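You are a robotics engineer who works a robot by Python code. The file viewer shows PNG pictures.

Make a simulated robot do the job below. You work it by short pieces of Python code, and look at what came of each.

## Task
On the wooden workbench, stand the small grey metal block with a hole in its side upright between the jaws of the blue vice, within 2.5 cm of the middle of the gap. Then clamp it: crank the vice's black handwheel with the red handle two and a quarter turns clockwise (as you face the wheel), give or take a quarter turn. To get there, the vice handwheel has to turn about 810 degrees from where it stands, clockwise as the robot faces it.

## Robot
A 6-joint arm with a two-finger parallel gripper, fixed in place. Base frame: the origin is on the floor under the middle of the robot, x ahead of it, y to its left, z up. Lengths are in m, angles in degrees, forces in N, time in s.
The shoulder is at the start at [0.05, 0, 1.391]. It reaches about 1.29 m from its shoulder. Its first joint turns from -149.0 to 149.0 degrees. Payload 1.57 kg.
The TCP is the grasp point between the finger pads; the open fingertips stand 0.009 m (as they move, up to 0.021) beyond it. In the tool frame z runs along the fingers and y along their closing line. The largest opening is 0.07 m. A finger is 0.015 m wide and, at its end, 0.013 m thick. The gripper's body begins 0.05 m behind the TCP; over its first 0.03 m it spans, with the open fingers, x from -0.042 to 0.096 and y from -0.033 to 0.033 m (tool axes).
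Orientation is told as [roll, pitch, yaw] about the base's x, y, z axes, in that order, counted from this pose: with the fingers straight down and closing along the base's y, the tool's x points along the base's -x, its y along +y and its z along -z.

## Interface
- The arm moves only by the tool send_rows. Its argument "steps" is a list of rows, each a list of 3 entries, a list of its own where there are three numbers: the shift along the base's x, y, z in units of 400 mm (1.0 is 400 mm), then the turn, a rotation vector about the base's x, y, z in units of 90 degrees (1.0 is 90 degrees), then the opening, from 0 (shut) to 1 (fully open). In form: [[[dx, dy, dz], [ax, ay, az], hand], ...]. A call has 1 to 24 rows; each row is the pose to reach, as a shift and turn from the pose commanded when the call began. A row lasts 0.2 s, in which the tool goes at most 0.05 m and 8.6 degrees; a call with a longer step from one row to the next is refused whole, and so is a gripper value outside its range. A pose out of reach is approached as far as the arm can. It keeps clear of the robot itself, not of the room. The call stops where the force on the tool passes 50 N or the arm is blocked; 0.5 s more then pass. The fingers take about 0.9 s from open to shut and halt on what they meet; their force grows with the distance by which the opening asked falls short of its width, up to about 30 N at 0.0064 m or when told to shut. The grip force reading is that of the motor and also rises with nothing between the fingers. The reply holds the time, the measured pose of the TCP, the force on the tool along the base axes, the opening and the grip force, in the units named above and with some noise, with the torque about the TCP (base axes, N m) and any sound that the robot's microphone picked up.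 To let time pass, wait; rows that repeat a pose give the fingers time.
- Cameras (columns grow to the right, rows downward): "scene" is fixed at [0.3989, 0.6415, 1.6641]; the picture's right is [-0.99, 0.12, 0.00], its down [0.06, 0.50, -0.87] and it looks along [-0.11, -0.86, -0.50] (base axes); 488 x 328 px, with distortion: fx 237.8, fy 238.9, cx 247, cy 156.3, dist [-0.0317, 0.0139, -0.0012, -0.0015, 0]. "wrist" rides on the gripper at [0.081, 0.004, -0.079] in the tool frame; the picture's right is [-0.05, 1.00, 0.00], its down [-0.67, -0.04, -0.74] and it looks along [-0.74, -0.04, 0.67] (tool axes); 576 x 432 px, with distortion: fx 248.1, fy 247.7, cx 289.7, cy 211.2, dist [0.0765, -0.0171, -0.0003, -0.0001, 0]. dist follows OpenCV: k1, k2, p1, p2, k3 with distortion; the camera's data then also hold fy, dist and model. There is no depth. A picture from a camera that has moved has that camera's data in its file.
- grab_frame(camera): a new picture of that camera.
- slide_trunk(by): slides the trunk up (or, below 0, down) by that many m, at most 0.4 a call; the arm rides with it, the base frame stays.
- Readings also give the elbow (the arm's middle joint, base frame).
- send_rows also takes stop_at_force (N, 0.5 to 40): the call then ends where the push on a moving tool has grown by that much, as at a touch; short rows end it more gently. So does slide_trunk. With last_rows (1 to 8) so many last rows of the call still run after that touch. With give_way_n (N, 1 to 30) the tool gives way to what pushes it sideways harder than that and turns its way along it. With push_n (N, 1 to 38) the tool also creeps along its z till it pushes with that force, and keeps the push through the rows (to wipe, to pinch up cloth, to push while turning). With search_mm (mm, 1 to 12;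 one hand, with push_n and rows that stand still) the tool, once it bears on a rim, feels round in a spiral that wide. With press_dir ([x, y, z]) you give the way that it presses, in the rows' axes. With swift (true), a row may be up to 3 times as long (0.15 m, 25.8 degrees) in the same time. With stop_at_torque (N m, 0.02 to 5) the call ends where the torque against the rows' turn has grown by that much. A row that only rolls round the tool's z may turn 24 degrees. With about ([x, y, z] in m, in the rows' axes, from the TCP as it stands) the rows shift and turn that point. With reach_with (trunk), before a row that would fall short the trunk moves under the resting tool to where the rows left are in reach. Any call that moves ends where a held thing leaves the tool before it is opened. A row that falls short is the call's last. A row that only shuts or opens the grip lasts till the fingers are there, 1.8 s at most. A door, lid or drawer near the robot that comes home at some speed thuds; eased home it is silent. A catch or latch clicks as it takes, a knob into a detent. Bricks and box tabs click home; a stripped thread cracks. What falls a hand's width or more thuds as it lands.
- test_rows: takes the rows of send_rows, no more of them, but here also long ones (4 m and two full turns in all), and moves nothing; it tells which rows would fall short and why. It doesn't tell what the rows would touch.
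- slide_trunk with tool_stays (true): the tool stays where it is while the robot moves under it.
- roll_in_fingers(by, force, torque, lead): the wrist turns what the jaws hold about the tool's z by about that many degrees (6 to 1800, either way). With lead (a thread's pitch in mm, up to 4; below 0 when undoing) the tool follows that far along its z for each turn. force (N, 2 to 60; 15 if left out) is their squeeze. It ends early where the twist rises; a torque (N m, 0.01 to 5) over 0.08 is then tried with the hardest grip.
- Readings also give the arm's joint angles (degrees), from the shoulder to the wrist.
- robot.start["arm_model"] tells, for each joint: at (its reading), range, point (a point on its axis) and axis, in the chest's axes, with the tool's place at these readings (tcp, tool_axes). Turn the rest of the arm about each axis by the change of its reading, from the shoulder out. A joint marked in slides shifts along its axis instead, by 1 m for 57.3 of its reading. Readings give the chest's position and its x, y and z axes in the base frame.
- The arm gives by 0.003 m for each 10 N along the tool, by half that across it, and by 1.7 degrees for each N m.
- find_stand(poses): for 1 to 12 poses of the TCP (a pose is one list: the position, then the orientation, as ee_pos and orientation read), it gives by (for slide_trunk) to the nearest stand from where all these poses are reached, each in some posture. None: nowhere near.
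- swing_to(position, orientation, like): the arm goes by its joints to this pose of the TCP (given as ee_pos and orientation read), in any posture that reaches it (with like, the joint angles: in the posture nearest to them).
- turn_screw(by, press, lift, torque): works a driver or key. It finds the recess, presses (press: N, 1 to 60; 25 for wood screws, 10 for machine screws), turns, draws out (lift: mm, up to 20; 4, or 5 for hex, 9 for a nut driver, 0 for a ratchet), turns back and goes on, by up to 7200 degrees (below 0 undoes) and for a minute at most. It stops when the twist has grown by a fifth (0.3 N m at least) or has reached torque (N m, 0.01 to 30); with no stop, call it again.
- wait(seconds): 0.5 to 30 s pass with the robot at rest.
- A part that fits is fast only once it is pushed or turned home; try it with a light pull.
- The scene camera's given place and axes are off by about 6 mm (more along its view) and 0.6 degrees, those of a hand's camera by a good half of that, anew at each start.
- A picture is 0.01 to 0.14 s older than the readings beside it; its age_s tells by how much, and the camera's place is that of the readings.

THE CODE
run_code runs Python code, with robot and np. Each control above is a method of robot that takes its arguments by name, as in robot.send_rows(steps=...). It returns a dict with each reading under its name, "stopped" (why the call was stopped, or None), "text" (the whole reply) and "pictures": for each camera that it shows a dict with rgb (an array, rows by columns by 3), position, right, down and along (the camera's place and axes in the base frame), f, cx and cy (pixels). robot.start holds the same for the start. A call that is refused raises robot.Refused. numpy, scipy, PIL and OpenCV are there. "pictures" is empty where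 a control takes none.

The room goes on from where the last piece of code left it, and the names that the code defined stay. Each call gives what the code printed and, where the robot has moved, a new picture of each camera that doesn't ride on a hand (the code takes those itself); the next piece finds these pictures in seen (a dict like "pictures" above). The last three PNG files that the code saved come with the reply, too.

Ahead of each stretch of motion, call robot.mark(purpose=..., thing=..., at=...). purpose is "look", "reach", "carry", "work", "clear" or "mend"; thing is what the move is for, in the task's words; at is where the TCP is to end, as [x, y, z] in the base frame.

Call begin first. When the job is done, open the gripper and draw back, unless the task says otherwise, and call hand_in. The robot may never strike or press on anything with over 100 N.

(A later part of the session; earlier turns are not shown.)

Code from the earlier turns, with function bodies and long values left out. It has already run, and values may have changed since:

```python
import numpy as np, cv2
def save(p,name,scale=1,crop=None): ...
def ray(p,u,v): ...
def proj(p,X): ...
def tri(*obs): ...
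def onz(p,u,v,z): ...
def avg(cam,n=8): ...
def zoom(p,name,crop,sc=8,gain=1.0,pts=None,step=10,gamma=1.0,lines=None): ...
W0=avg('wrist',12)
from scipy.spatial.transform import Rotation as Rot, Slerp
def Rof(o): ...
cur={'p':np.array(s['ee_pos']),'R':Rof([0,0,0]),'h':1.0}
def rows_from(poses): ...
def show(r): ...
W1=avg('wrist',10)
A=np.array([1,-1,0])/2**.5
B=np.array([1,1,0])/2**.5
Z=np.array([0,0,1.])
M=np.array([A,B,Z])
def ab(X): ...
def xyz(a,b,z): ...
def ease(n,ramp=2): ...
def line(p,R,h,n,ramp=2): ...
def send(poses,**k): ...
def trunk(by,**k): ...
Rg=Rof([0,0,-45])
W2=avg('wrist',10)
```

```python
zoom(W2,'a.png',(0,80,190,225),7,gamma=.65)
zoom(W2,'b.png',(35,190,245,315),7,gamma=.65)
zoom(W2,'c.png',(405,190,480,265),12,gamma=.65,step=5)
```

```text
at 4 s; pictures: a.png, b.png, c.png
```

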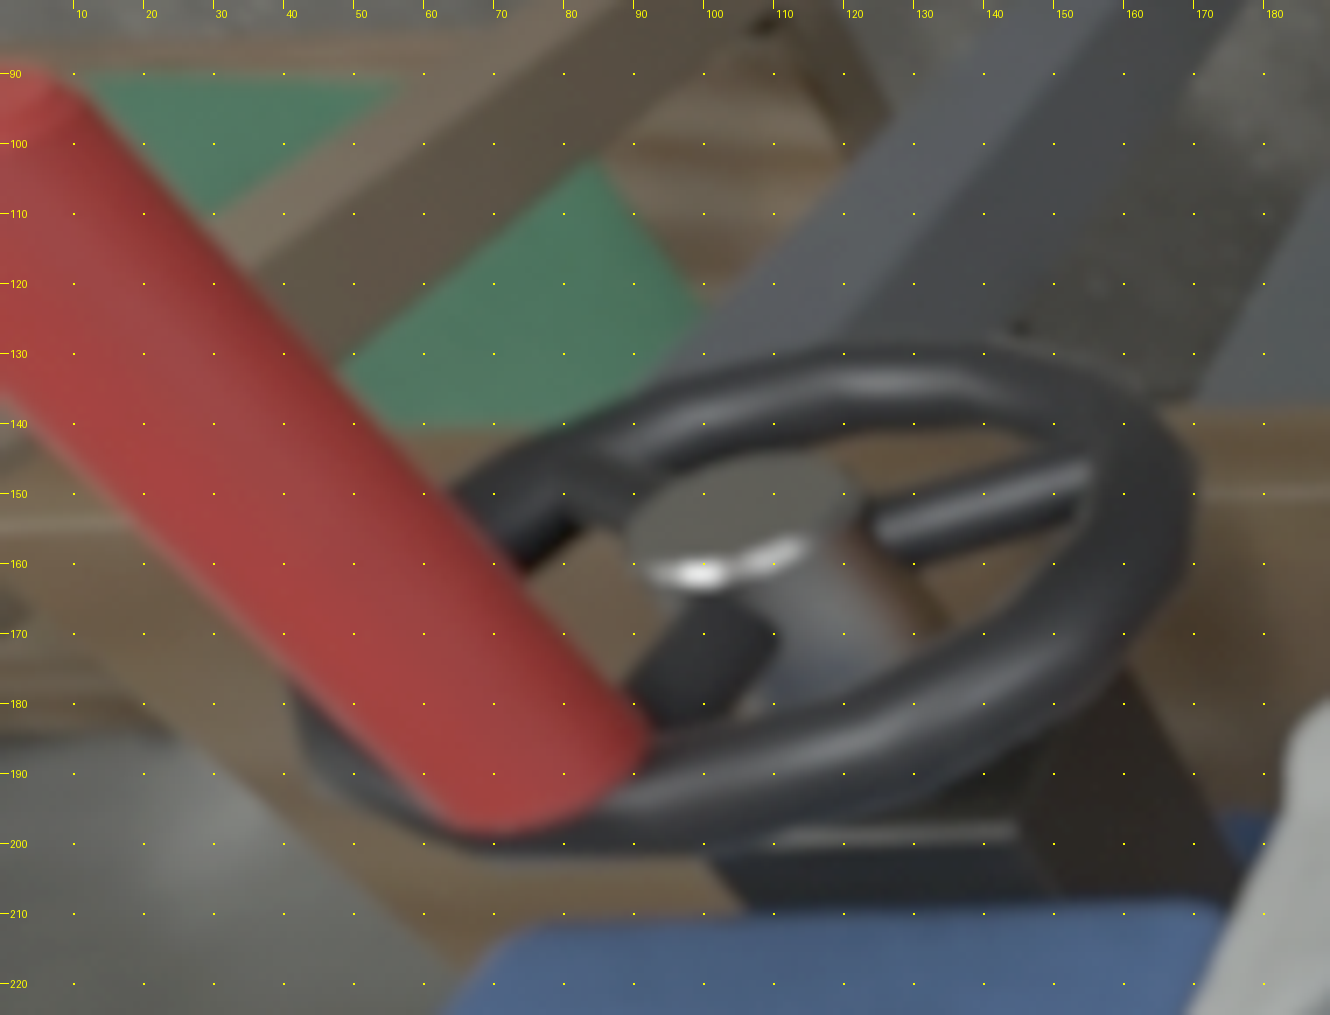

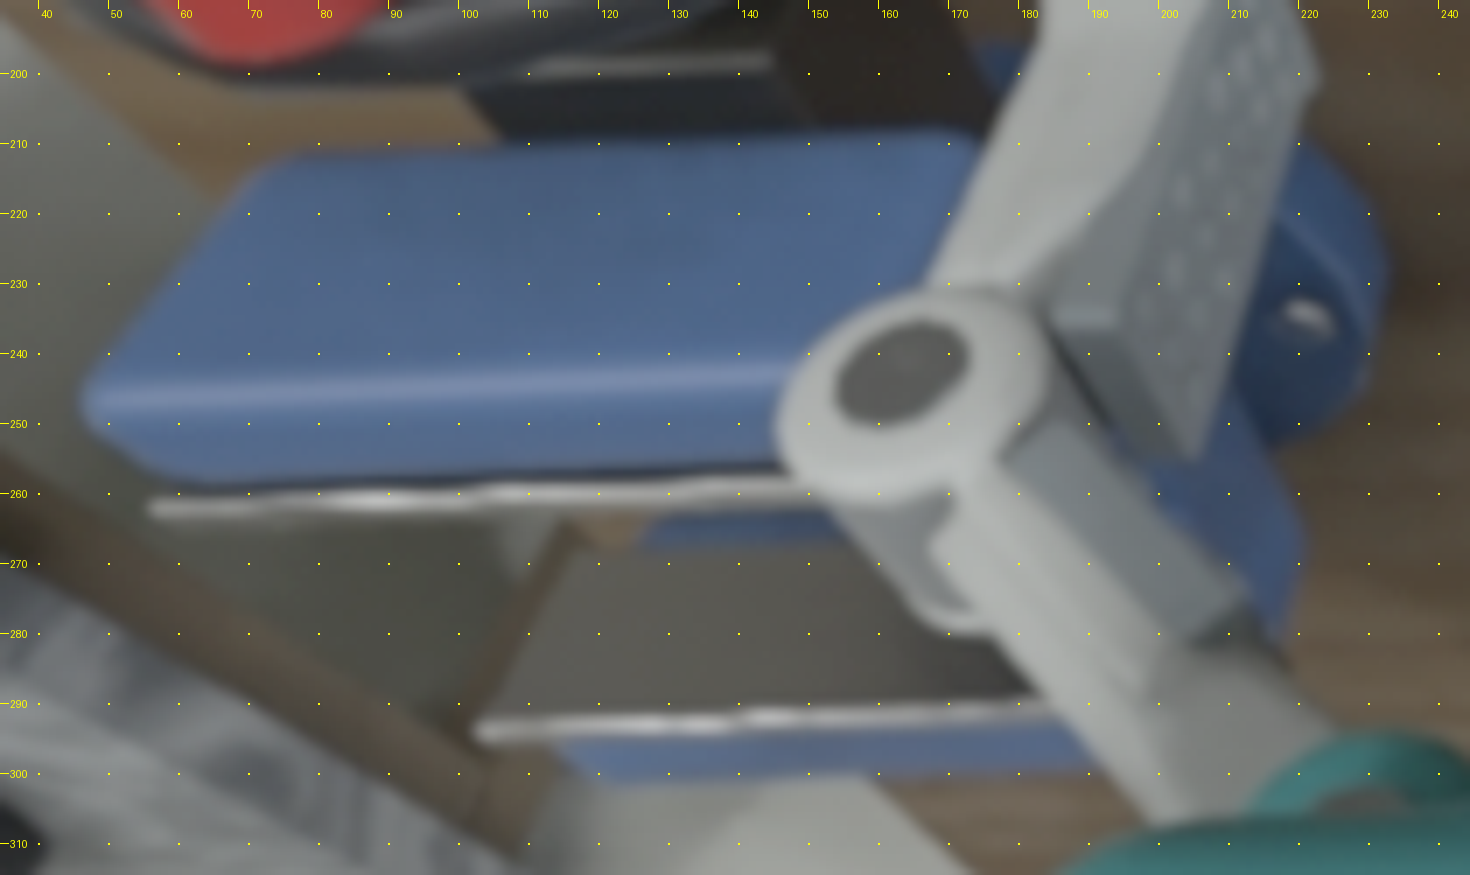

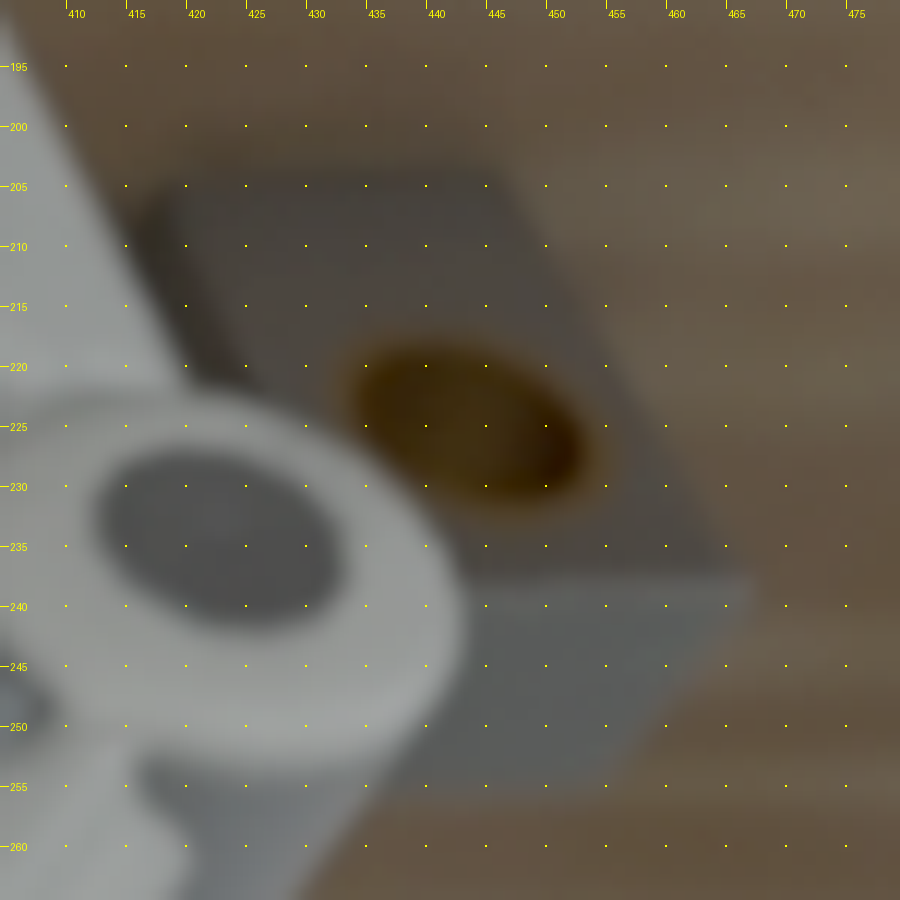

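```python
def T(n,*o):
    X,e=tri(*o); print(n,ab(X),np.round(e,4)); return X
T('hole',(W0,292.8,252.6),(W2,443.6,225))
T('top front left',(W0,298,262.3),(W2,467.3,237.8))
T('top back left',(W0,288.5,269),(W2,455,255.5))
T('bot front left',(W0,297.7,243.3),(W2,446,203.3))
T('bot front right',(W0,287.5,238.3),(W2,418,204.2))
T('orange',(W0,250.4,234.3),(W2,340,231.5))
T('fix far',(W0,86.3,202.3),(W1,15,294.2),(W2,102,294.2))
T('mov far',(W0,99,175.5),(W1,23,269.3),(W2,55.3,262.2))
T('handle base',(W0,167.7,155),(W1,120.7,238.5),(W2,76,188))
T('fix far low',(W0,98,188),(W2,117.5,268))
```

```text
hole [ 0.9373 -0.1237  0.9031] [0.0002 0.0002]
top front left [ 0.9442 -0.0973  0.9212] [0.0005 0.0005]
top back left [ 0.9824 -0.0996  0.9269] [0.0001 0.0001]
bot front left [ 0.9346 -0.1057  0.8638] [0.0004 0.0004]
bot front right [ 0.9319 -0.1483  0.8669] [0.0009 0.0009]
orange [ 0.9295 -0.2734  0.9167] [0.0001 0.0001]
fix far [ 0.93   -0.5761  1.0013] [0.0003 0.0004 0.0004]
mov far [ 0.8548 -0.5762  1.0008] [0.0009 0.0004 0.0006]
handle base [ 0.7791 -0.5191  0.9758] [0.0006 0.0009 0.0004]
fix far low [ 0.9314 -0.5754  0.9654] [0.0008 0.0008]
at 4 s; pictures: none, as the robot has not moved
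```

```python
r=send(line(xyz(.957,-.123,cur['p'][2]),Rg,1,9))
W3=avg('wrist',10)
zoom(W3,'a.png',(0,0,576,432),2,gamma=.7,step=50)
u,v=proj(W3,xyz(.957,-.123,.9))[0].astype(int)
zoom(W3,'b.png',(u-50,v-55,u+50,v+55),10,gamma=.65,step=5)
```

```text
{'stopped': None, 'time': 6.1, 'ee_pos': [0.4867, -0.7568, 1.0554], 'orientation': [-0.2, 0.2, -44.9], 'wrist_force': [0.1, 0.2, 0.4], 'ft_torque': [-0.02, 0.0, 0.01], 'finger_gap': 0.0696, 'gripper_force': 0.2, 'joint angles': [59.9, 0.0, 11.3, 11.3, -0.3, -90.2, -15.0], 'chest position': [-0.0006, -0.0013, 1.2405]}
at 6 s; pictures: scene, a.png, b.png
```

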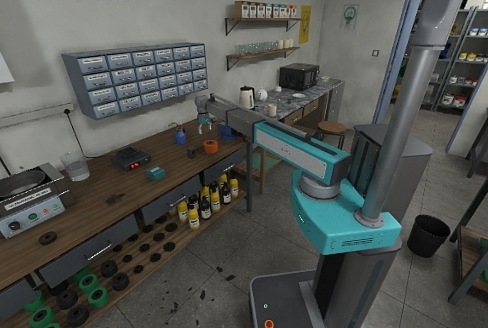

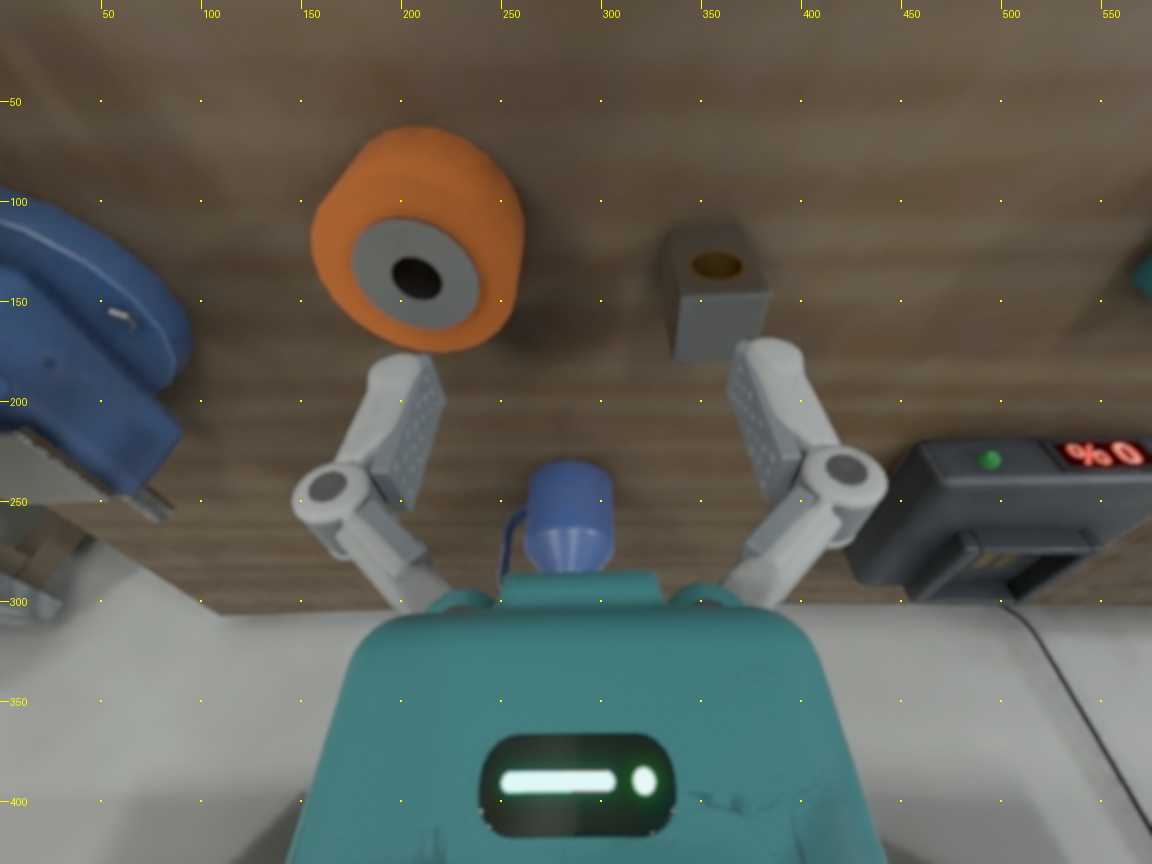

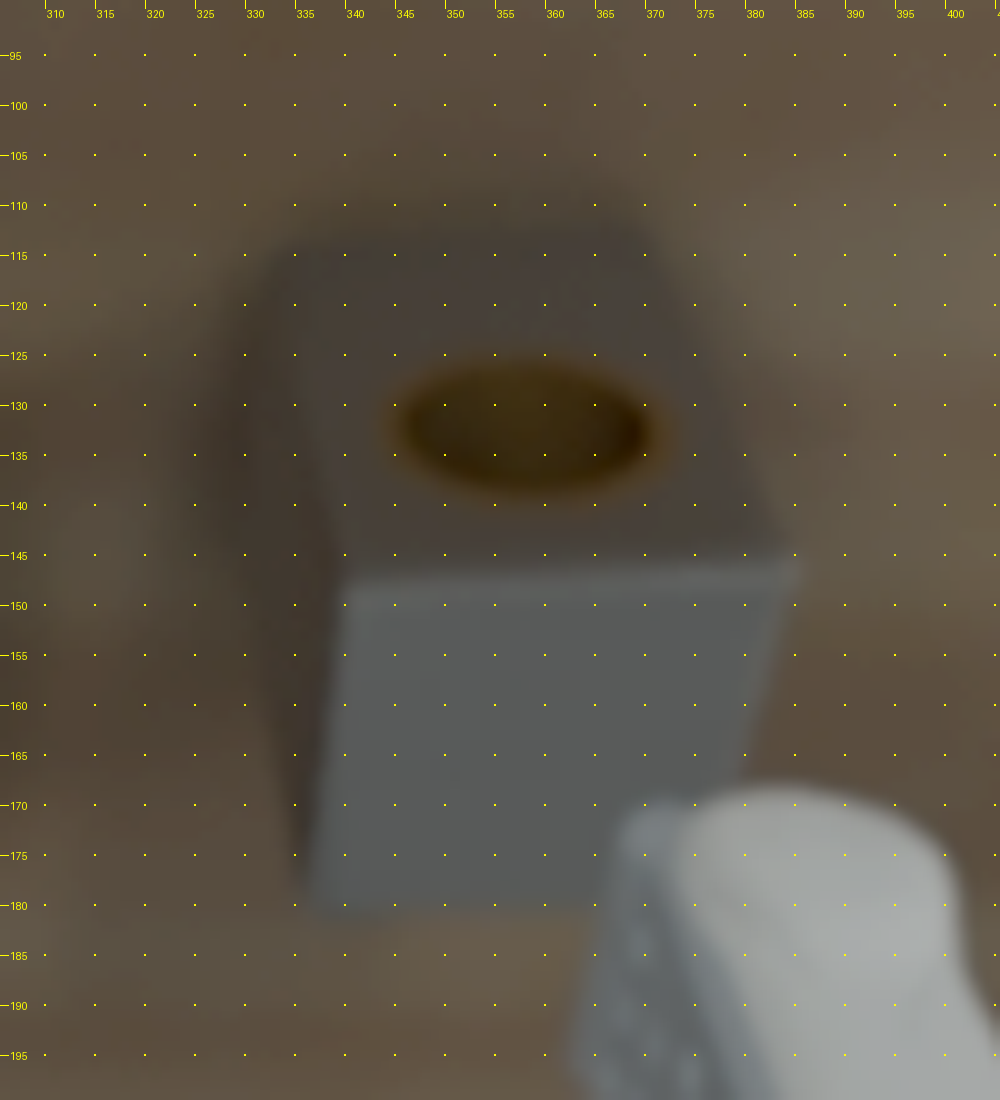

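```python
print(r['text']); print(cur)
g=robot.grab_frame(camera='wrist'); print(g['text']); print(W3['position'])
```

```text
time: 6.1
ee_pos: [0.4867, -0.7568, 1.0554]
orientation: [-0.2, 0.2, -44.9]
wrist_force: [0.1, 0.2, 0.4]
ft_torque: [-0.02, 0.0, 0.01]
finger_gap: 0.0696
gripper_force: 0.2
joint angles: [59.9, 0.0, 11.3, 11.3, -0.3, -90.2, -15.0]
elbow: [0.4383, -0.6684, 1.2419]
out of reach, approached as far as the arm can: row 6 (row 6: the arm can't take that pose from this posture; short by 0.011 m and 0.0 degrees)
joints allow a turn about the tool's z of: [180.0, -150.0]
trunk travel left (down, up): [-0.736, 0.234]
chest position: [-0.0006, -0.0013, 1.2405]
chest axes: [[1.0, 0.0, 0.0003], [0.0, 1.0, 0.0001], [-0.0003, -0.0001, 1.0]]
{'p': array([ 0.5897, -0.7637,  1.0555]), 'R': Rotation.from_matrix(array([[ 0.7071,  0.7071,  0.    ],
                            [-0.7071,  0.7071, -0.    ],
                            [-0.    ,  0.    ,  1.    ]])), 'h': np.float64(1.0)}
taken
[ 0.4329 -0.696   1.1362]
at 6 s; pictures: none, as the robot has not moved
```

```python
cur['p']=np.array([0.4867,-0.7568,1.0555])
for dz in np.arange(-.005,.0051,.0005):
    t=robot.test_rows(steps=[[[0,0,dz/.4],[0,0,0],1]])['text']
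    t2=robot.test_rows(steps=rows_from([(p+[0,0,dz],R,h) for p,R,h in line(xyz(.957,-.123,1.0555),Rg,1,5)]))['text']
    print(round(dz,4),t[:22],'|',t2[:130])
T('hole',(W0,292.8,252.6),(W2,443.6,225),(W3,358.2,132.4))
T('top front left',(W0,298,262.3),(W2,467.3,237.8),(W3,385.7,145))
T('top front right',(W0,286.7,257.3),(W3,339.5,147.3))
T('top back right',(W0,277.6,263.3),(W3,335.7,181.3))
T('bot front left',(W0,297.7,243.3),(W2,446,203.3),(W3,369.8,112))
T('orange',(W0,250.4,234.3),(W2,340,231.5),(W3,208,138.7))
for z in (.923,.925,.927): print([ab(onz(W3,u,v,z)) for u,v in[(385.7,145),(339.5,147.3),(335.7,181.3)]])
```

```text
-0.005 would fall short: row  | would fall short: row 1, 2, 3, 4, 5 (row 1: the arm can't take that pose from this posture; short by 0.01 m and 0.0 degrees; no cl
-0.0045 would fall short: row  | would fall short: row 1, 2, 3, 4, 5 (row 1: the arm can't take that pose from this posture; short by 0.01 m and 0.0 degrees; no cl
-0.004 would fall short: row  | would fall short: row 1, 2, 3, 4, 5 (row 1: the arm can't take that pose from this posture; short by 0.01 m and 0.0 degrees; no cl
-0.0035 would fall short: row  | would fall short: row 1, 2, 3, 4, 5 (row 1: the arm can't take that pose from this posture; short by 0.01 m and 0.0 degrees; no cl
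-0.003 would fall short: row  | would fall short: row 1, 2, 3, 4, 5 (row 1: the arm can't take that pose from this posture; short by 0.008 m and 0.0 degrees; no c
-0.0025 would fall short: row  | would fall short: row 1, 2, 3, 4, 5 (row 1: the arm can't take that pose from this posture; short by 0.008 m and 0.0 degrees; no c
-0.002 every row is in reach | would fall short: row 1, 2, 3, 4, 5 (row 1: the arm can't take that pose from this posture; short by 0.006 m and 0.0 degrees; no c
-0.0015 every row is in reach | would fall short: row 3, 4, 5 (row 3: the arm can't take that pose from this posture; short by 0.036 m and 0.0 degrees; no clear p
-0.001 every row is in reach | would fall short: row 3, 4, 5 (row 3: the arm can't take that pose from this posture; short by 0.024 m and 0.0 degrees; no clear p
-0.0005 every row is in reach | would fall short: row 4, 5 (row 4: the arm can't take that pose from this posture; short by 0.011 m and 0.0 degrees; no clear post
-0.0 every row is in reach | would fall short: row 5 (row 5: the arm can't take that pose from this posture; short by 0.011 m and 0.0 degrees; no clear posture
0.0005 every row is in reach | every row is in reach
0.001 every row is in reach | every row is in reach
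0.0015 every row is in reach | every row is in reach
0.002 every row is in reach | every row is in reach
0.0025 every row is in reach | every row is in reach
0.003 every row is in reach | every row is in reach
0.0035 every row is in reach | would fall short: row 1, 2 (row 1: the arm can't take that pose from this posture; short by 0.007 m and 0.0 degrees; another postu
0.004 would fall short: row  | would fall short: row 1, 2 (row 1: the arm can't take that pose from this posture; short by 0.008 m and 0.0 degrees; another postu
0.0045 would fall short: row  | would fall short: row 1, 2, 3 (row 1: the arm can't take that pose from this posture; short by 0.008 m and 0.0 degrees; no clear p
0.005 would fall short: row  | would fall short: row 1, 2, 3, 4 (row 1: the arm can't take that pose from this posture; short by 0.01 m and 0.0 degrees; no clear
hole [ 0.9388 -0.1231  0.9024] [0.0008 0.0004 0.0011]
top front left [ 0.9416 -0.1002  0.9235] [0.0006 0.0009 0.001 ]
top front right [ 0.9395 -0.1454  0.9264] [0.0007 0.0007]
top back right [ 0.9794 -0.1455  0.9287] [0.002 0.002]
bot front left [ 0.9393 -0.1027  0.8601] [0.001  0.0009 0.0016]
orange [ 0.9294 -0.2738  0.9173] [0.0004 0.0006 0.001 ]
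[array([ 0.9427, -0.1006,  0.923 ]), array([ 0.9425, -0.145 ,  0.923 ]), array([ 0.987 , -0.1449,  0.923 ])]
[array([ 0.9414, -0.1014,  0.925 ]), array([ 0.9412, -0.1454,  0.925 ]), array([ 0.9852, -0.1453,  0.925 ])]
[array([ 0.94  , -0.1022,  0.927 ]), array([ 0.9398, -0.1458,  0.927 ]), array([ 0.9834, -0.1457,  0.927 ])]
at 6 s; pictures: scene
```

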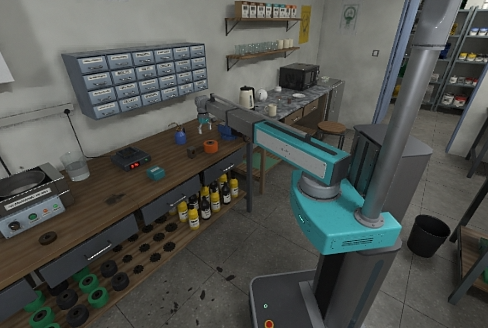

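```python
import time
def ok(poses): return 'every row' in robot.test_rows(steps=rows_from(poses))['text']
t0=time.time()
for a_,b_ in [(.957,-.123),(.92,-.157),(.72,-.335),(.555,-.48),(.89,-.52),(1.05,-.2),(.7,-.1)]:
    good=[round(dz*1000,1) for dz in np.arange(-.008,.0101,.001) if ok([(xyz(a_,b_,1.0555+dz),Rg,1)])]
    print(a_,b_,round(float(np.linalg.norm(xyz(a_,b_,0)-[.05,0,0])),3),good[:1],good[-1:],len(good),round(time.time()-t0))
```

```text
0.957 -0.123 0.935 [np.float64(0.0)] [np.float64(4.0)] 5 5
0.92 -0.157 0.905 [np.float64(-1.0)] [np.float64(3.0)] 5 10
0.72 -0.335 0.778 [np.float64(1.0)] [np.float64(5.0)] 5 16
0.555 -0.48 0.732 [np.float64(2.0)] [np.float64(5.0)] 4 22
0.89 -0.52 1.019 [np.float64(2.0)] [np.float64(5.0)] 4 29
1.05 -0.2 1.042 [np.float64(0.0)] [np.float64(4.0)] 5 34
0.7 -0.1 0.678 [np.float64(1.0)] [np.float64(5.0)] 5 41
at 6 s; pictures: scene
```

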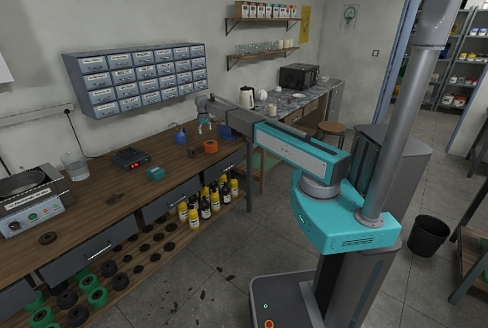

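```python
def send(poses,test=True,**k):
    rows=rows_from(poses)
    if test:
        t=robot.test_rows(steps=rows)['text']
        if 'every row' not in t: print('TEST',t); raise RuntimeError('not sent')
    r=robot.send_rows(steps=rows,**k); print(r['text'])
    cur['p'],cur['R'],cur['h']=np.array(poses[-1][0]),poses[-1][1],poses[-1][2]
    if r['stopped'] is not None or 'out of reach' in r['text']:
        cur['p'],cur['R']=np.array(r['ee_pos']),Rof(r['orientation']); globals()['r']=r
        raise RuntimeError('stopped or short')
    return r
cur['p'][2]=1.0555-.0027
robot.mark(purpose='reach',thing='small grey metal block',at=[float(x) for x in xyz(.962,-.1233,.907)])
r=send(line(xyz(.962,-.1233,1.0555),Rg,1,5))
print(ab(np.array(r['ee_pos'])))
W4=avg('wrist',10)
u,v=proj(W4,xyz(.957,-.123,.9))[0].astype(int)
box=[proj(W4,[xyz(.962+i*.022,-.1233+j*.022,.925) for i,j in[(1,1),(1,-1),(-1,-1),(-1,1),(1,1)]])]
zoom(W4,'b.png',(u-55,v-50,u+55,v+60),9,gamma=.65,step=5,lines=box)
```

```text
time: 7.5
ee_pos: [0.5948, -0.7682, 1.055]
orientation: [-0.2, 0.2, -44.9]
wrist_force: [-0.5, 0.7, 0.2]
ft_torque: [0.01, 0.01, 0.02]
finger_gap: 0.0696
gripper_force: 0.1
joint angles: [54.6, 0.0, 13.2, 13.2, -0.2, -90.1, -9.7]
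elbow: [0.5385, -0.686, 1.2412]
joints allow a turn about the tool's z of: [180.0, -160.0]
trunk travel left (down, up): [-0.736, 0.234]
chest position: [-0.0002, -0.0012, 1.2405]
chest axes: [[1.0, 0.0, 0.0], [0.0, 1.0, 0.0], [0.0, 0.0, 1.0]]
[ 0.9638 -0.1226  1.055 ]
at 8 s; pictures: scene, b.png
```

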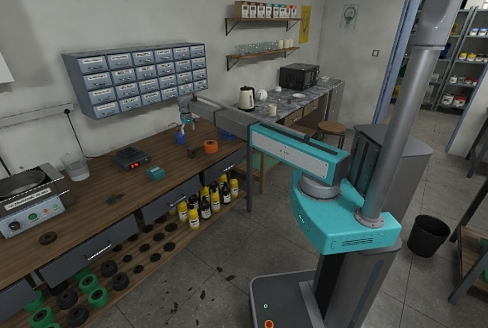

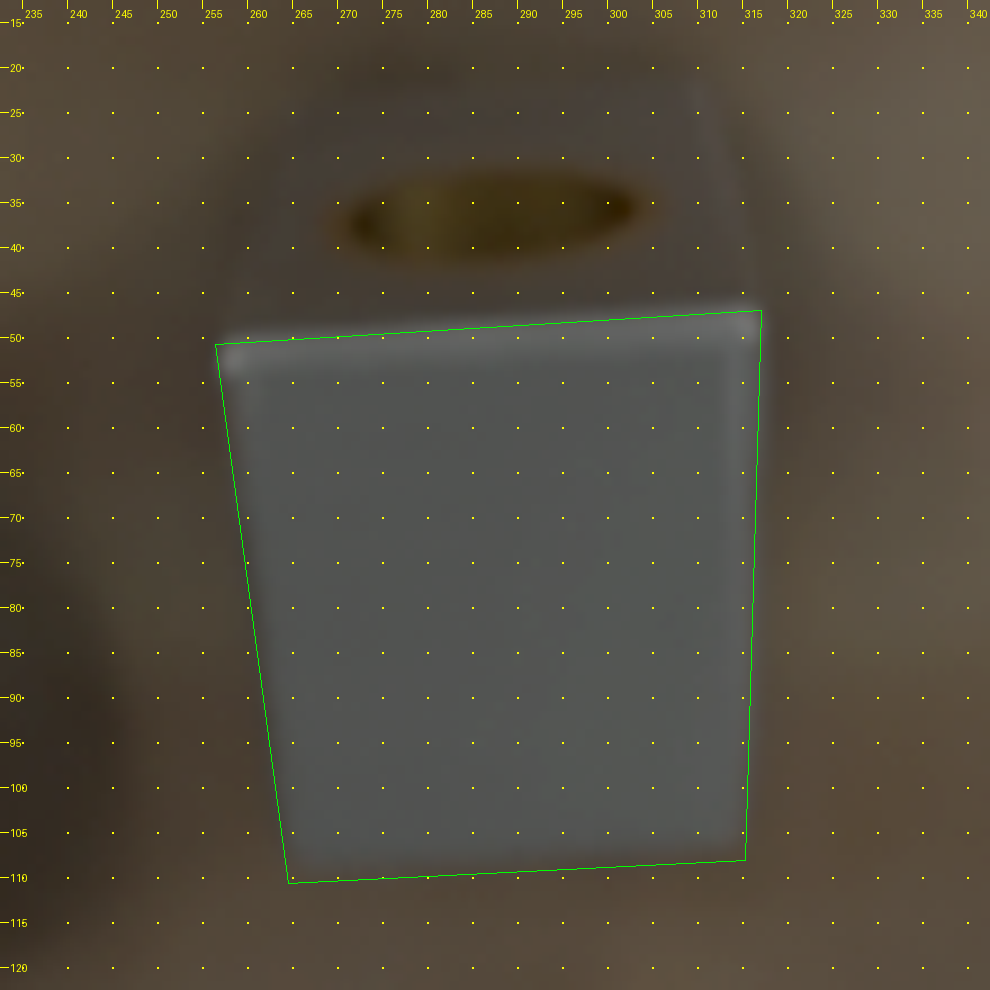

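```python
cur['p'][:2]=r['ee_pos'][:2]
r=trunk(-.148)
assert r['stopped'] is None and np.linalg.norm(r['wrist_force'])<3
W5=avg('wrist',6)
r=send([(cur['p'],cur['R'],0.)],test=False)
W6=avg('wrist',6)
zoom(W5,'a.png',(0,0,576,432),2,gamma=.7,step=50,lines=[proj(W5,[xyz(.962+i*.022,-.1233+j*.022,z) for i,j in[(1,1),(1,-1),(-1,-1),(-1,1),(1,1)]]) for z in(.925,.862)])
zoom(W6,'b.png',(0,0,576,432),2,gamma=.7,step=50)
```

```text
{'stopped': None, 'time': 9.7, 'ee_pos': [0.5949, -0.7702, 0.9069], 'orientation': [-0.1, 0.1, -44.9], 'wrist_force': [-0.5, 0.5, 0.2], 'ft_torque': [0.05, 0.02, 0.0], 'finger_gap': 0.0696, 'gripper_force': 0.1, 'joint angles': [54.6, 0.0, 13.2, 13.2, -0.2, -90.1, -9.8], 'chest position': [0.0004, -0.0005, 1.0934]}
time: 11.2
ee_pos: [0.5947, -0.77, 0.907]
orientation: [-0.2, 0.1, -44.9]
wrist_force: [0.1, -1.4, 2.3]
mean force: [-0.17, -0.59, 0.95]
ft_torque: [0.09, -0.01, 0.05]
finger_gap: 0.0437
gripper_force: 29.5
joint angles: [54.6, 0.0, 13.2, 13.2, -0.2, -90.1, -9.8]
elbow: [0.5357, -0.6853, 1.0922]
joints allow a turn about the tool's z of: [180.0, -160.0]
trunk travel left (down, up): [-0.588, 0.382]
chest position: [0.0003, -0.0004, 1.0934]
chest axes: [[1.0, 0.0, 0.0], [0.0, 1.0, 0.0], [0.0, 0.0, 1.0]]
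at 11 s; pictures: scene, a.png, b.png
```

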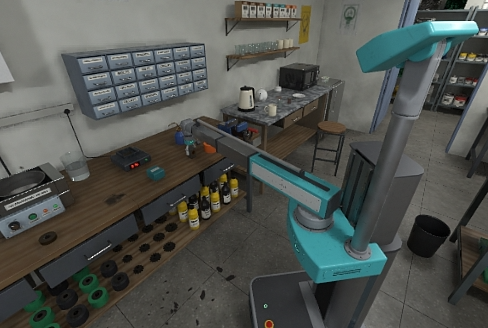

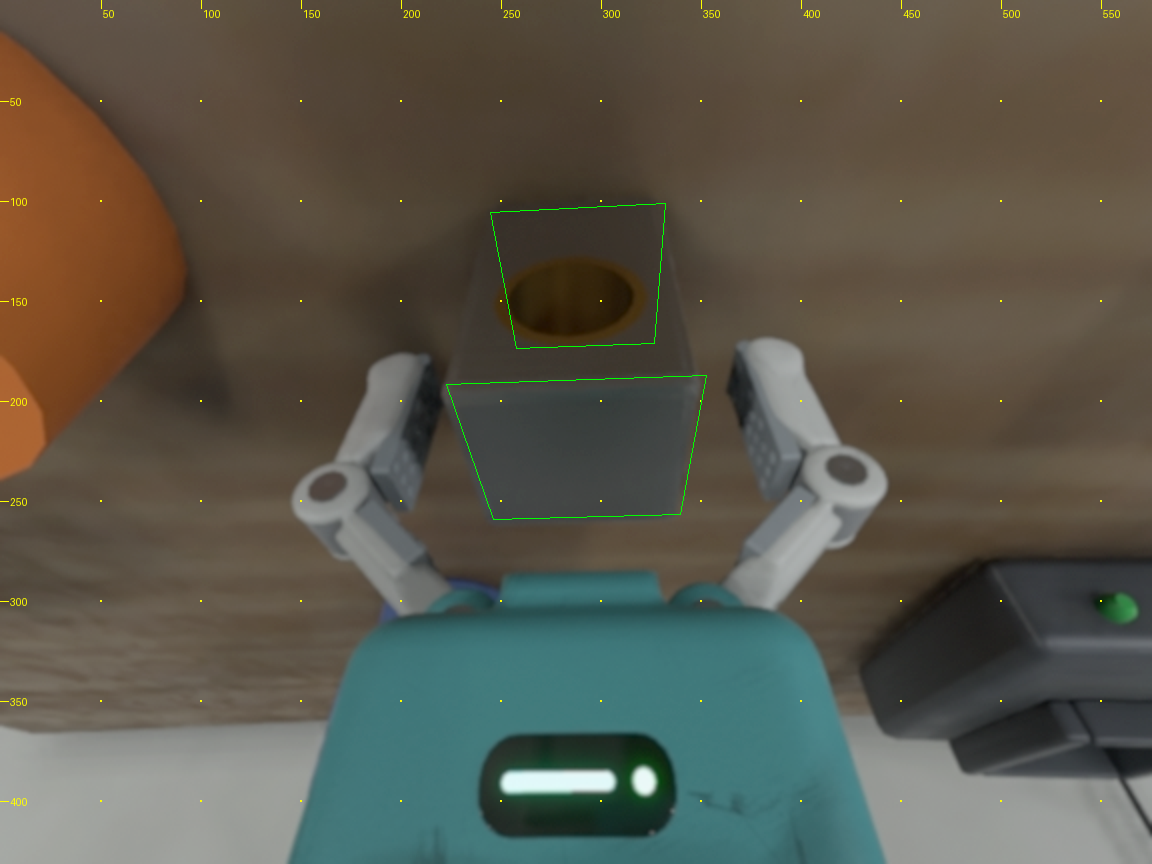

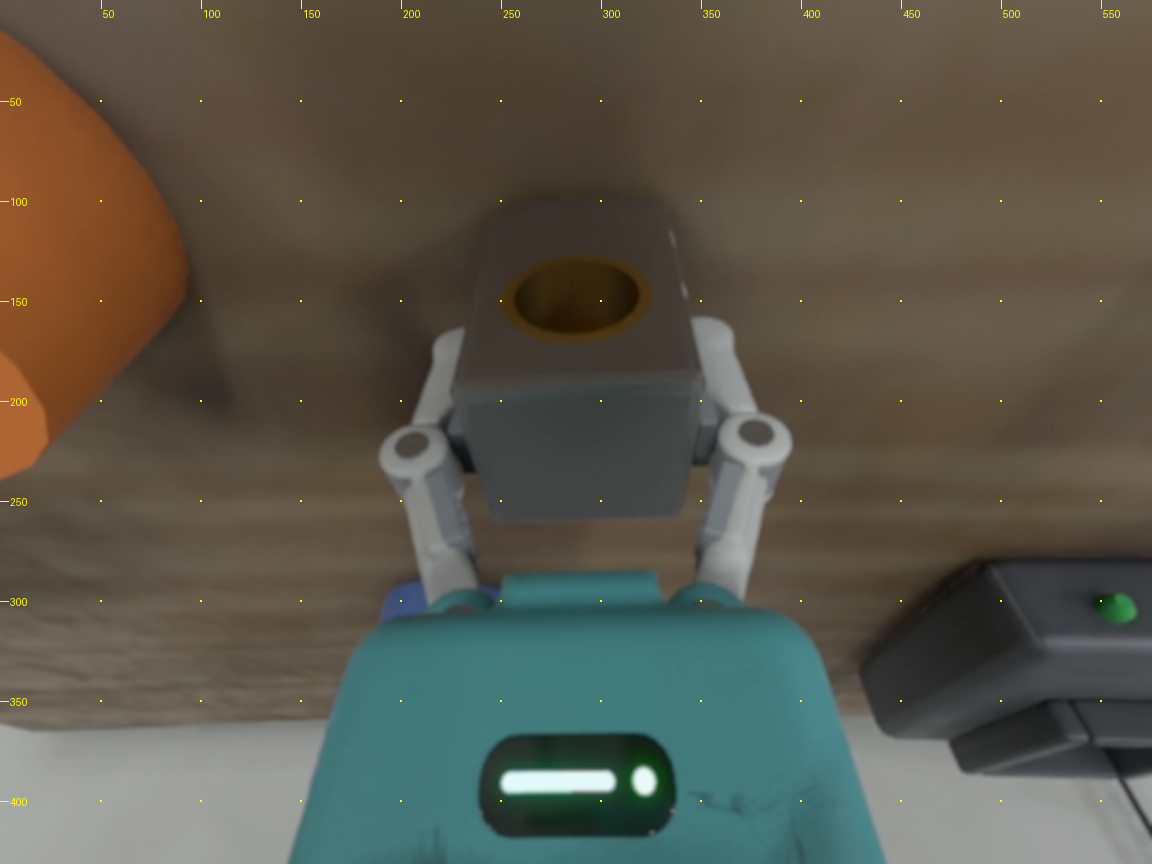

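```python
robot.mark(purpose='carry',thing='small grey metal block',at=[float(x) for x in xyz(.904,-.520,1.005)])
r=trunk(.163)
print(ab(np.array(r['ee_pos'])),cur['p'])
cur['p'][:2]=r['ee_pos'][:2]
def band(p,R,h,rng=np.arange(-.005,.0061,.001)):
    g=[round(float(dz*1000),1) for dz in rng if ok([(np.array(p)+[0,0,dz],R,h)])]; return g
print(band(xyz(.904,-.52,cur['p'][2]),Rg,0)); print(band(xyz(.94,-.25,cur['p'][2]),Rg,0))
W7=avg('wrist',6); zoom(W7,'a.png',(0,0,576,432),2,gamma=.7,step=50)
```

```text
{'stopped': None, 'time': 13.6, 'ee_pos': [0.5945, -0.7677, 1.0697], 'orientation': [-0.2, 0.1, -44.9], 'wrist_force': [0.6, -0.5, -6.2], 'ft_torque': [0.0, -0.01, -0.02], 'finger_gap': 0.0437, 'gripper_force': 29.4, 'joint angles': [54.6, 0.0, 13.2, 13.2, -0.2, -90.1, -9.7], 'chest position': [0.0008, -0.0015, 1.2573]}
[ 0.9632 -0.1225  1.0697] [ 0.5948 -0.7682  1.0705]
[-1.0, 0.0, 1.0, 2.0, 3.0]
[-2.0, -1.0, 0.0, 1.0, 2.0]
at 14 s; pictures: scene, a.png
```

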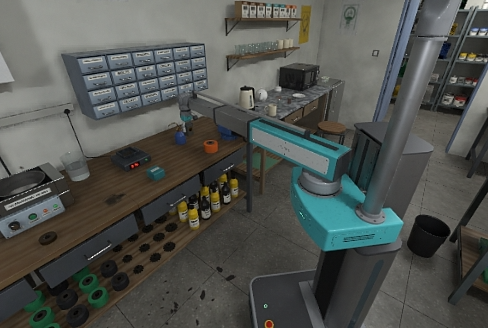

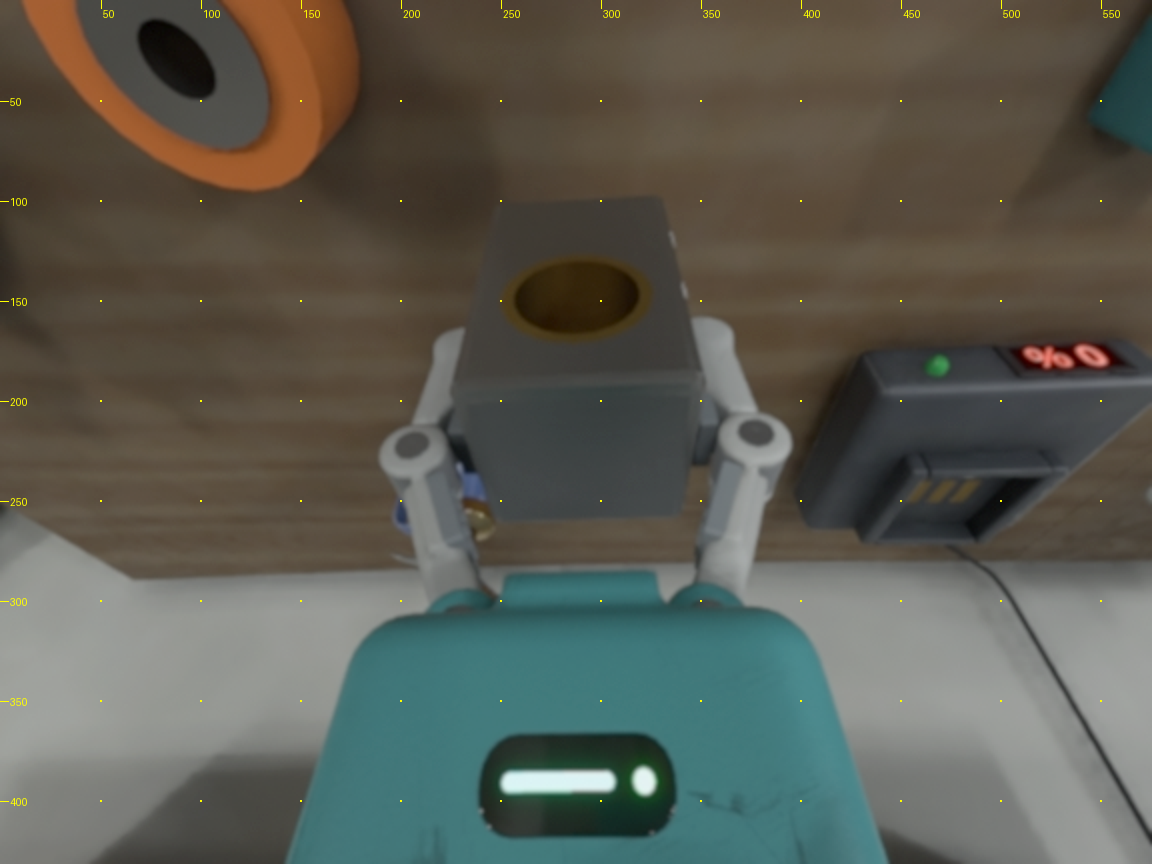

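```python
r=send(line(xyz(.903,-.520,cur['p'][2]+.0008),Rg,0,13,ramp=3))
print(ab(np.array(r['ee_pos'])))
W8=avg('wrist',10)
def vice_lines(p): return [proj(p,[xyz(a_,b_,1.001) for b_ in np.linspace(-.576,-.464,12)]) for a_ in(.857,.928)]
zoom(W8,'a.png',(0,0,576,432),2,gamma=.7,step=50,lines=vice_lines(W8))
zoom(W8,'b.png',(130,0,450,220),4,gamma=.6,step=10)
```

```text
time: 17.1
ee_pos: [0.2696, -1.0067, 1.0704]
orientation: [-0.2, 0.1, -44.9]
wrist_force: [0.8, -0.1, -5.9]
ft_torque: [-0.03, -0.06, 0.01]
finger_gap: 0.0437
gripper_force: 29.6
joint angles: [77.6, 0.0, 15.8, 15.8, -0.2, -90.0, -32.7]
elbow: [0.2478, -0.9059, 1.259]
joints allow a turn about the tool's z of: [200.0, -140.0]
trunk travel left (down, up): [-0.751, 0.219]
chest position: [0.0005, -0.0007, 1.2575]
chest axes: [[1.0, 0.0, -0.0001], [0.0, 1.0, 0.0006], [0.0001, -0.0006, 1.0]]
[ 0.9025 -0.5212  1.0704]
at 17 s; pictures: scene, a.png, b.png
```

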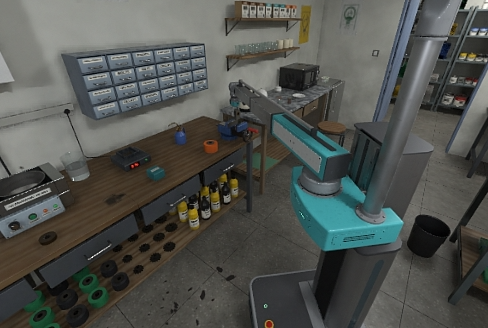

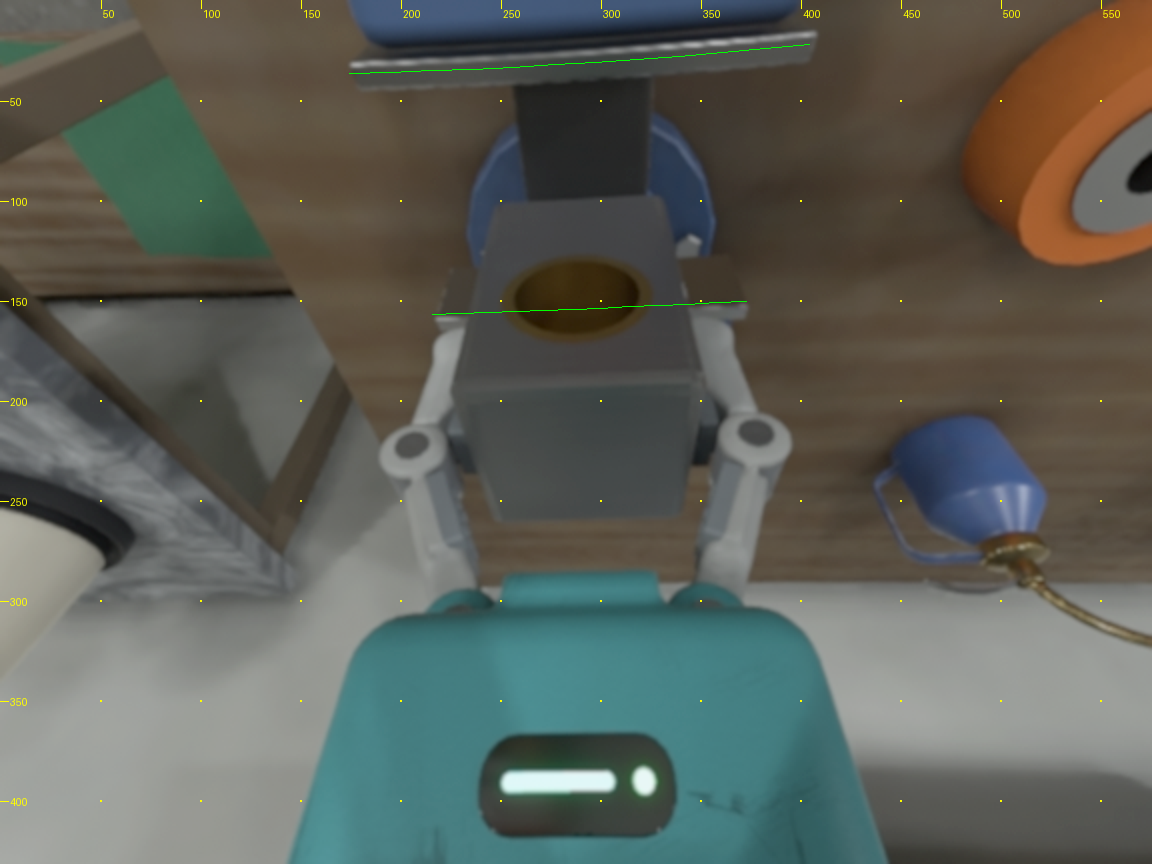

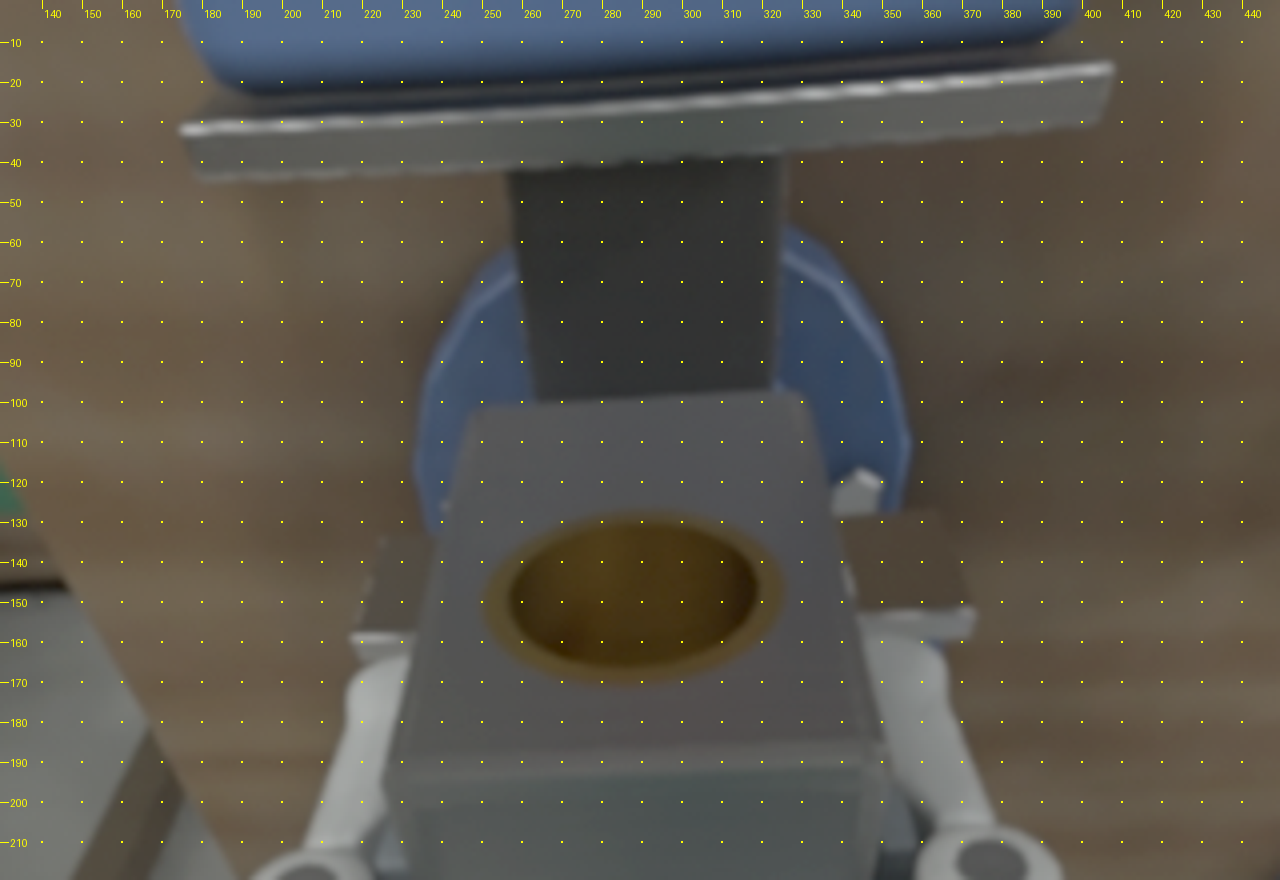

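```python
for z in (.945,.95,.955,.96,.965):
    print(z,'W8 L',ab(onz(W8,324.5,60,z)),'R',ab(onz(W8,258,60,z)),'W2 L',ab(onz(W2,144.7,198,z)),'R',ab(onz(W2,103,206,z)))
for z in(1.0,1.002):print([ab(onz(W8,u,v,z)) for u,v in[(217,158.5),(373.5,151.5),(178.5,44.5),(404,30.5)]])
T('fix far',(W0,87,201.3),(W1,15.5,293.2),(W2,102,293),(W8,217,158.5))
T('fix near',(W0,161,229.3),(W1,123,313.3),(W8,373.5,151.5))
dz=1.0704-.907
print('block',[ab(onz(W8,u,v,.925+dz)) for u,v in[(225,192),(352,186),(247,261),(341,258)]])
print('block bottom',[ab(onz(W8,u,v,.861+dz)) for u,v in[(247,101.5),(331,97)]])
```

```text
0.945 W8 L [ 0.888  -0.4951  0.945 ] R [ 0.8855 -0.5435  0.945 ] W2 L [ 0.8223 -0.4953  0.945 ] R [ 0.8326 -0.545   0.945 ]
0.95 W8 L [ 0.8864 -0.4956  0.95  ] R [ 0.884  -0.5429  0.95  ] W2 L [ 0.8175 -0.4909  0.95  ] R [ 0.8275 -0.5393  0.95  ]
0.955 W8 L [ 0.8848 -0.4961  0.955 ] R [ 0.8825 -0.5422  0.955 ] W2 L [ 0.8127 -0.4866  0.955 ] R [ 0.8224 -0.5337  0.955 ]
0.96 W8 L [ 0.8832 -0.4966  0.96  ] R [ 0.881  -0.5415  0.96  ] W2 L [ 0.8079 -0.4823  0.96  ] R [ 0.8174 -0.5281  0.96  ]
0.965 W8 L [ 0.8816 -0.4971  0.965 ] R [ 0.8794 -0.5409  0.965 ] W2 L [ 0.8031 -0.4779  0.965 ] R [ 0.8123 -0.5224  0.965 ]
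[array([ 0.9303, -0.5758,  1.    ]), array([ 0.9299, -0.4627,  1.    ]), array([ 0.8606, -0.5757,  1.    ]), array([ 0.8606, -0.4627,  1.    ])]
[array([ 0.9289, -0.575 ,  1.002 ]), array([ 0.9285, -0.4635,  1.002 ]), array([ 0.8601, -0.575 ,  1.002 ]), array([ 0.8601, -0.4634,  1.002 ])]
fix far [ 0.9297 -0.5761  0.9999] [0.0005 0.0007 0.0006 0.0006]
fix near [ 0.9303 -0.4629  0.9987] [0.0009 0.0008 0.0007]
block [array([ 0.8813, -0.5422,  1.0884]), array([ 0.8806, -0.4985,  1.0884]), array([ 0.9276, -0.5428,  1.0884]), array([ 0.9269, -0.4976,  1.0884])]
block bottom [array([ 0.8792, -0.5415,  1.0244]), array([ 0.8791, -0.4991,  1.0244])]
at 17 s; pictures: none, as the robot has not moved
```

```python
robot.mark(purpose='carry',thing='small grey metal block',at=[float(x) for x in xyz(.903,-.521,.991)])
r=trunk(-.086,stop_at_force=4.5)
print(ab(np.array(r['ee_pos'])))
W9=avg('wrist',8)
zoom(W9,'a.png',(0,0,576,432),2,gamma=.7,step=50)
```

```text
{'stopped': 'the force on the tool changed by as much as was asked; the commanded pose is now the measured one', 'time': 22.3, 'ee_pos': [0.27, -1.0072, 0.9958], 'orientation': [-0.2, 0.1, -44.9], 'wrist_force': [-0.4, 0.8, -6.0], 'ft_torque': [-0.03, -0.02, 0.02], 'finger_gap': 0.0437, 'gripper_force': 29.4, 'joint angles': [77.6, 0.0, 15.7, 15.7, -0.2, -90.0, -32.7], 'chest position': [-0.0003, 0.0002, 1.1814]}
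time: 22.3
ee_pos: [0.27, -1.0072, 0.9958]
orientation: [-0.2, 0.1, -44.9]
wrist_force: [-0.4, 0.8, -6.0]
ft_torque: [-0.03, -0.02, 0.02]
finger_gap: 0.0437
gripper_force: 29.4
joint angles: [77.6, 0.0, 15.7, 15.7, -0.2, -90.0, -32.7]
elbow: [0.2504, -0.9073, 1.1834]
trunk travel left (down, up): [-0.677, 0.293]
chest position: [-0.0003, 0.0002, 1.1814]
chest axes: [[1.0, 0.0, 0.0], [0.0, 1.0, 0.0001], [0.0, -0.0001, 1.0]]
stopped: the force on the tool changed by as much as was asked; the commanded pose is now the measured one
[ 0.9031 -0.5213  0.9958]
at 22 s; pictures: scene, a.png
```

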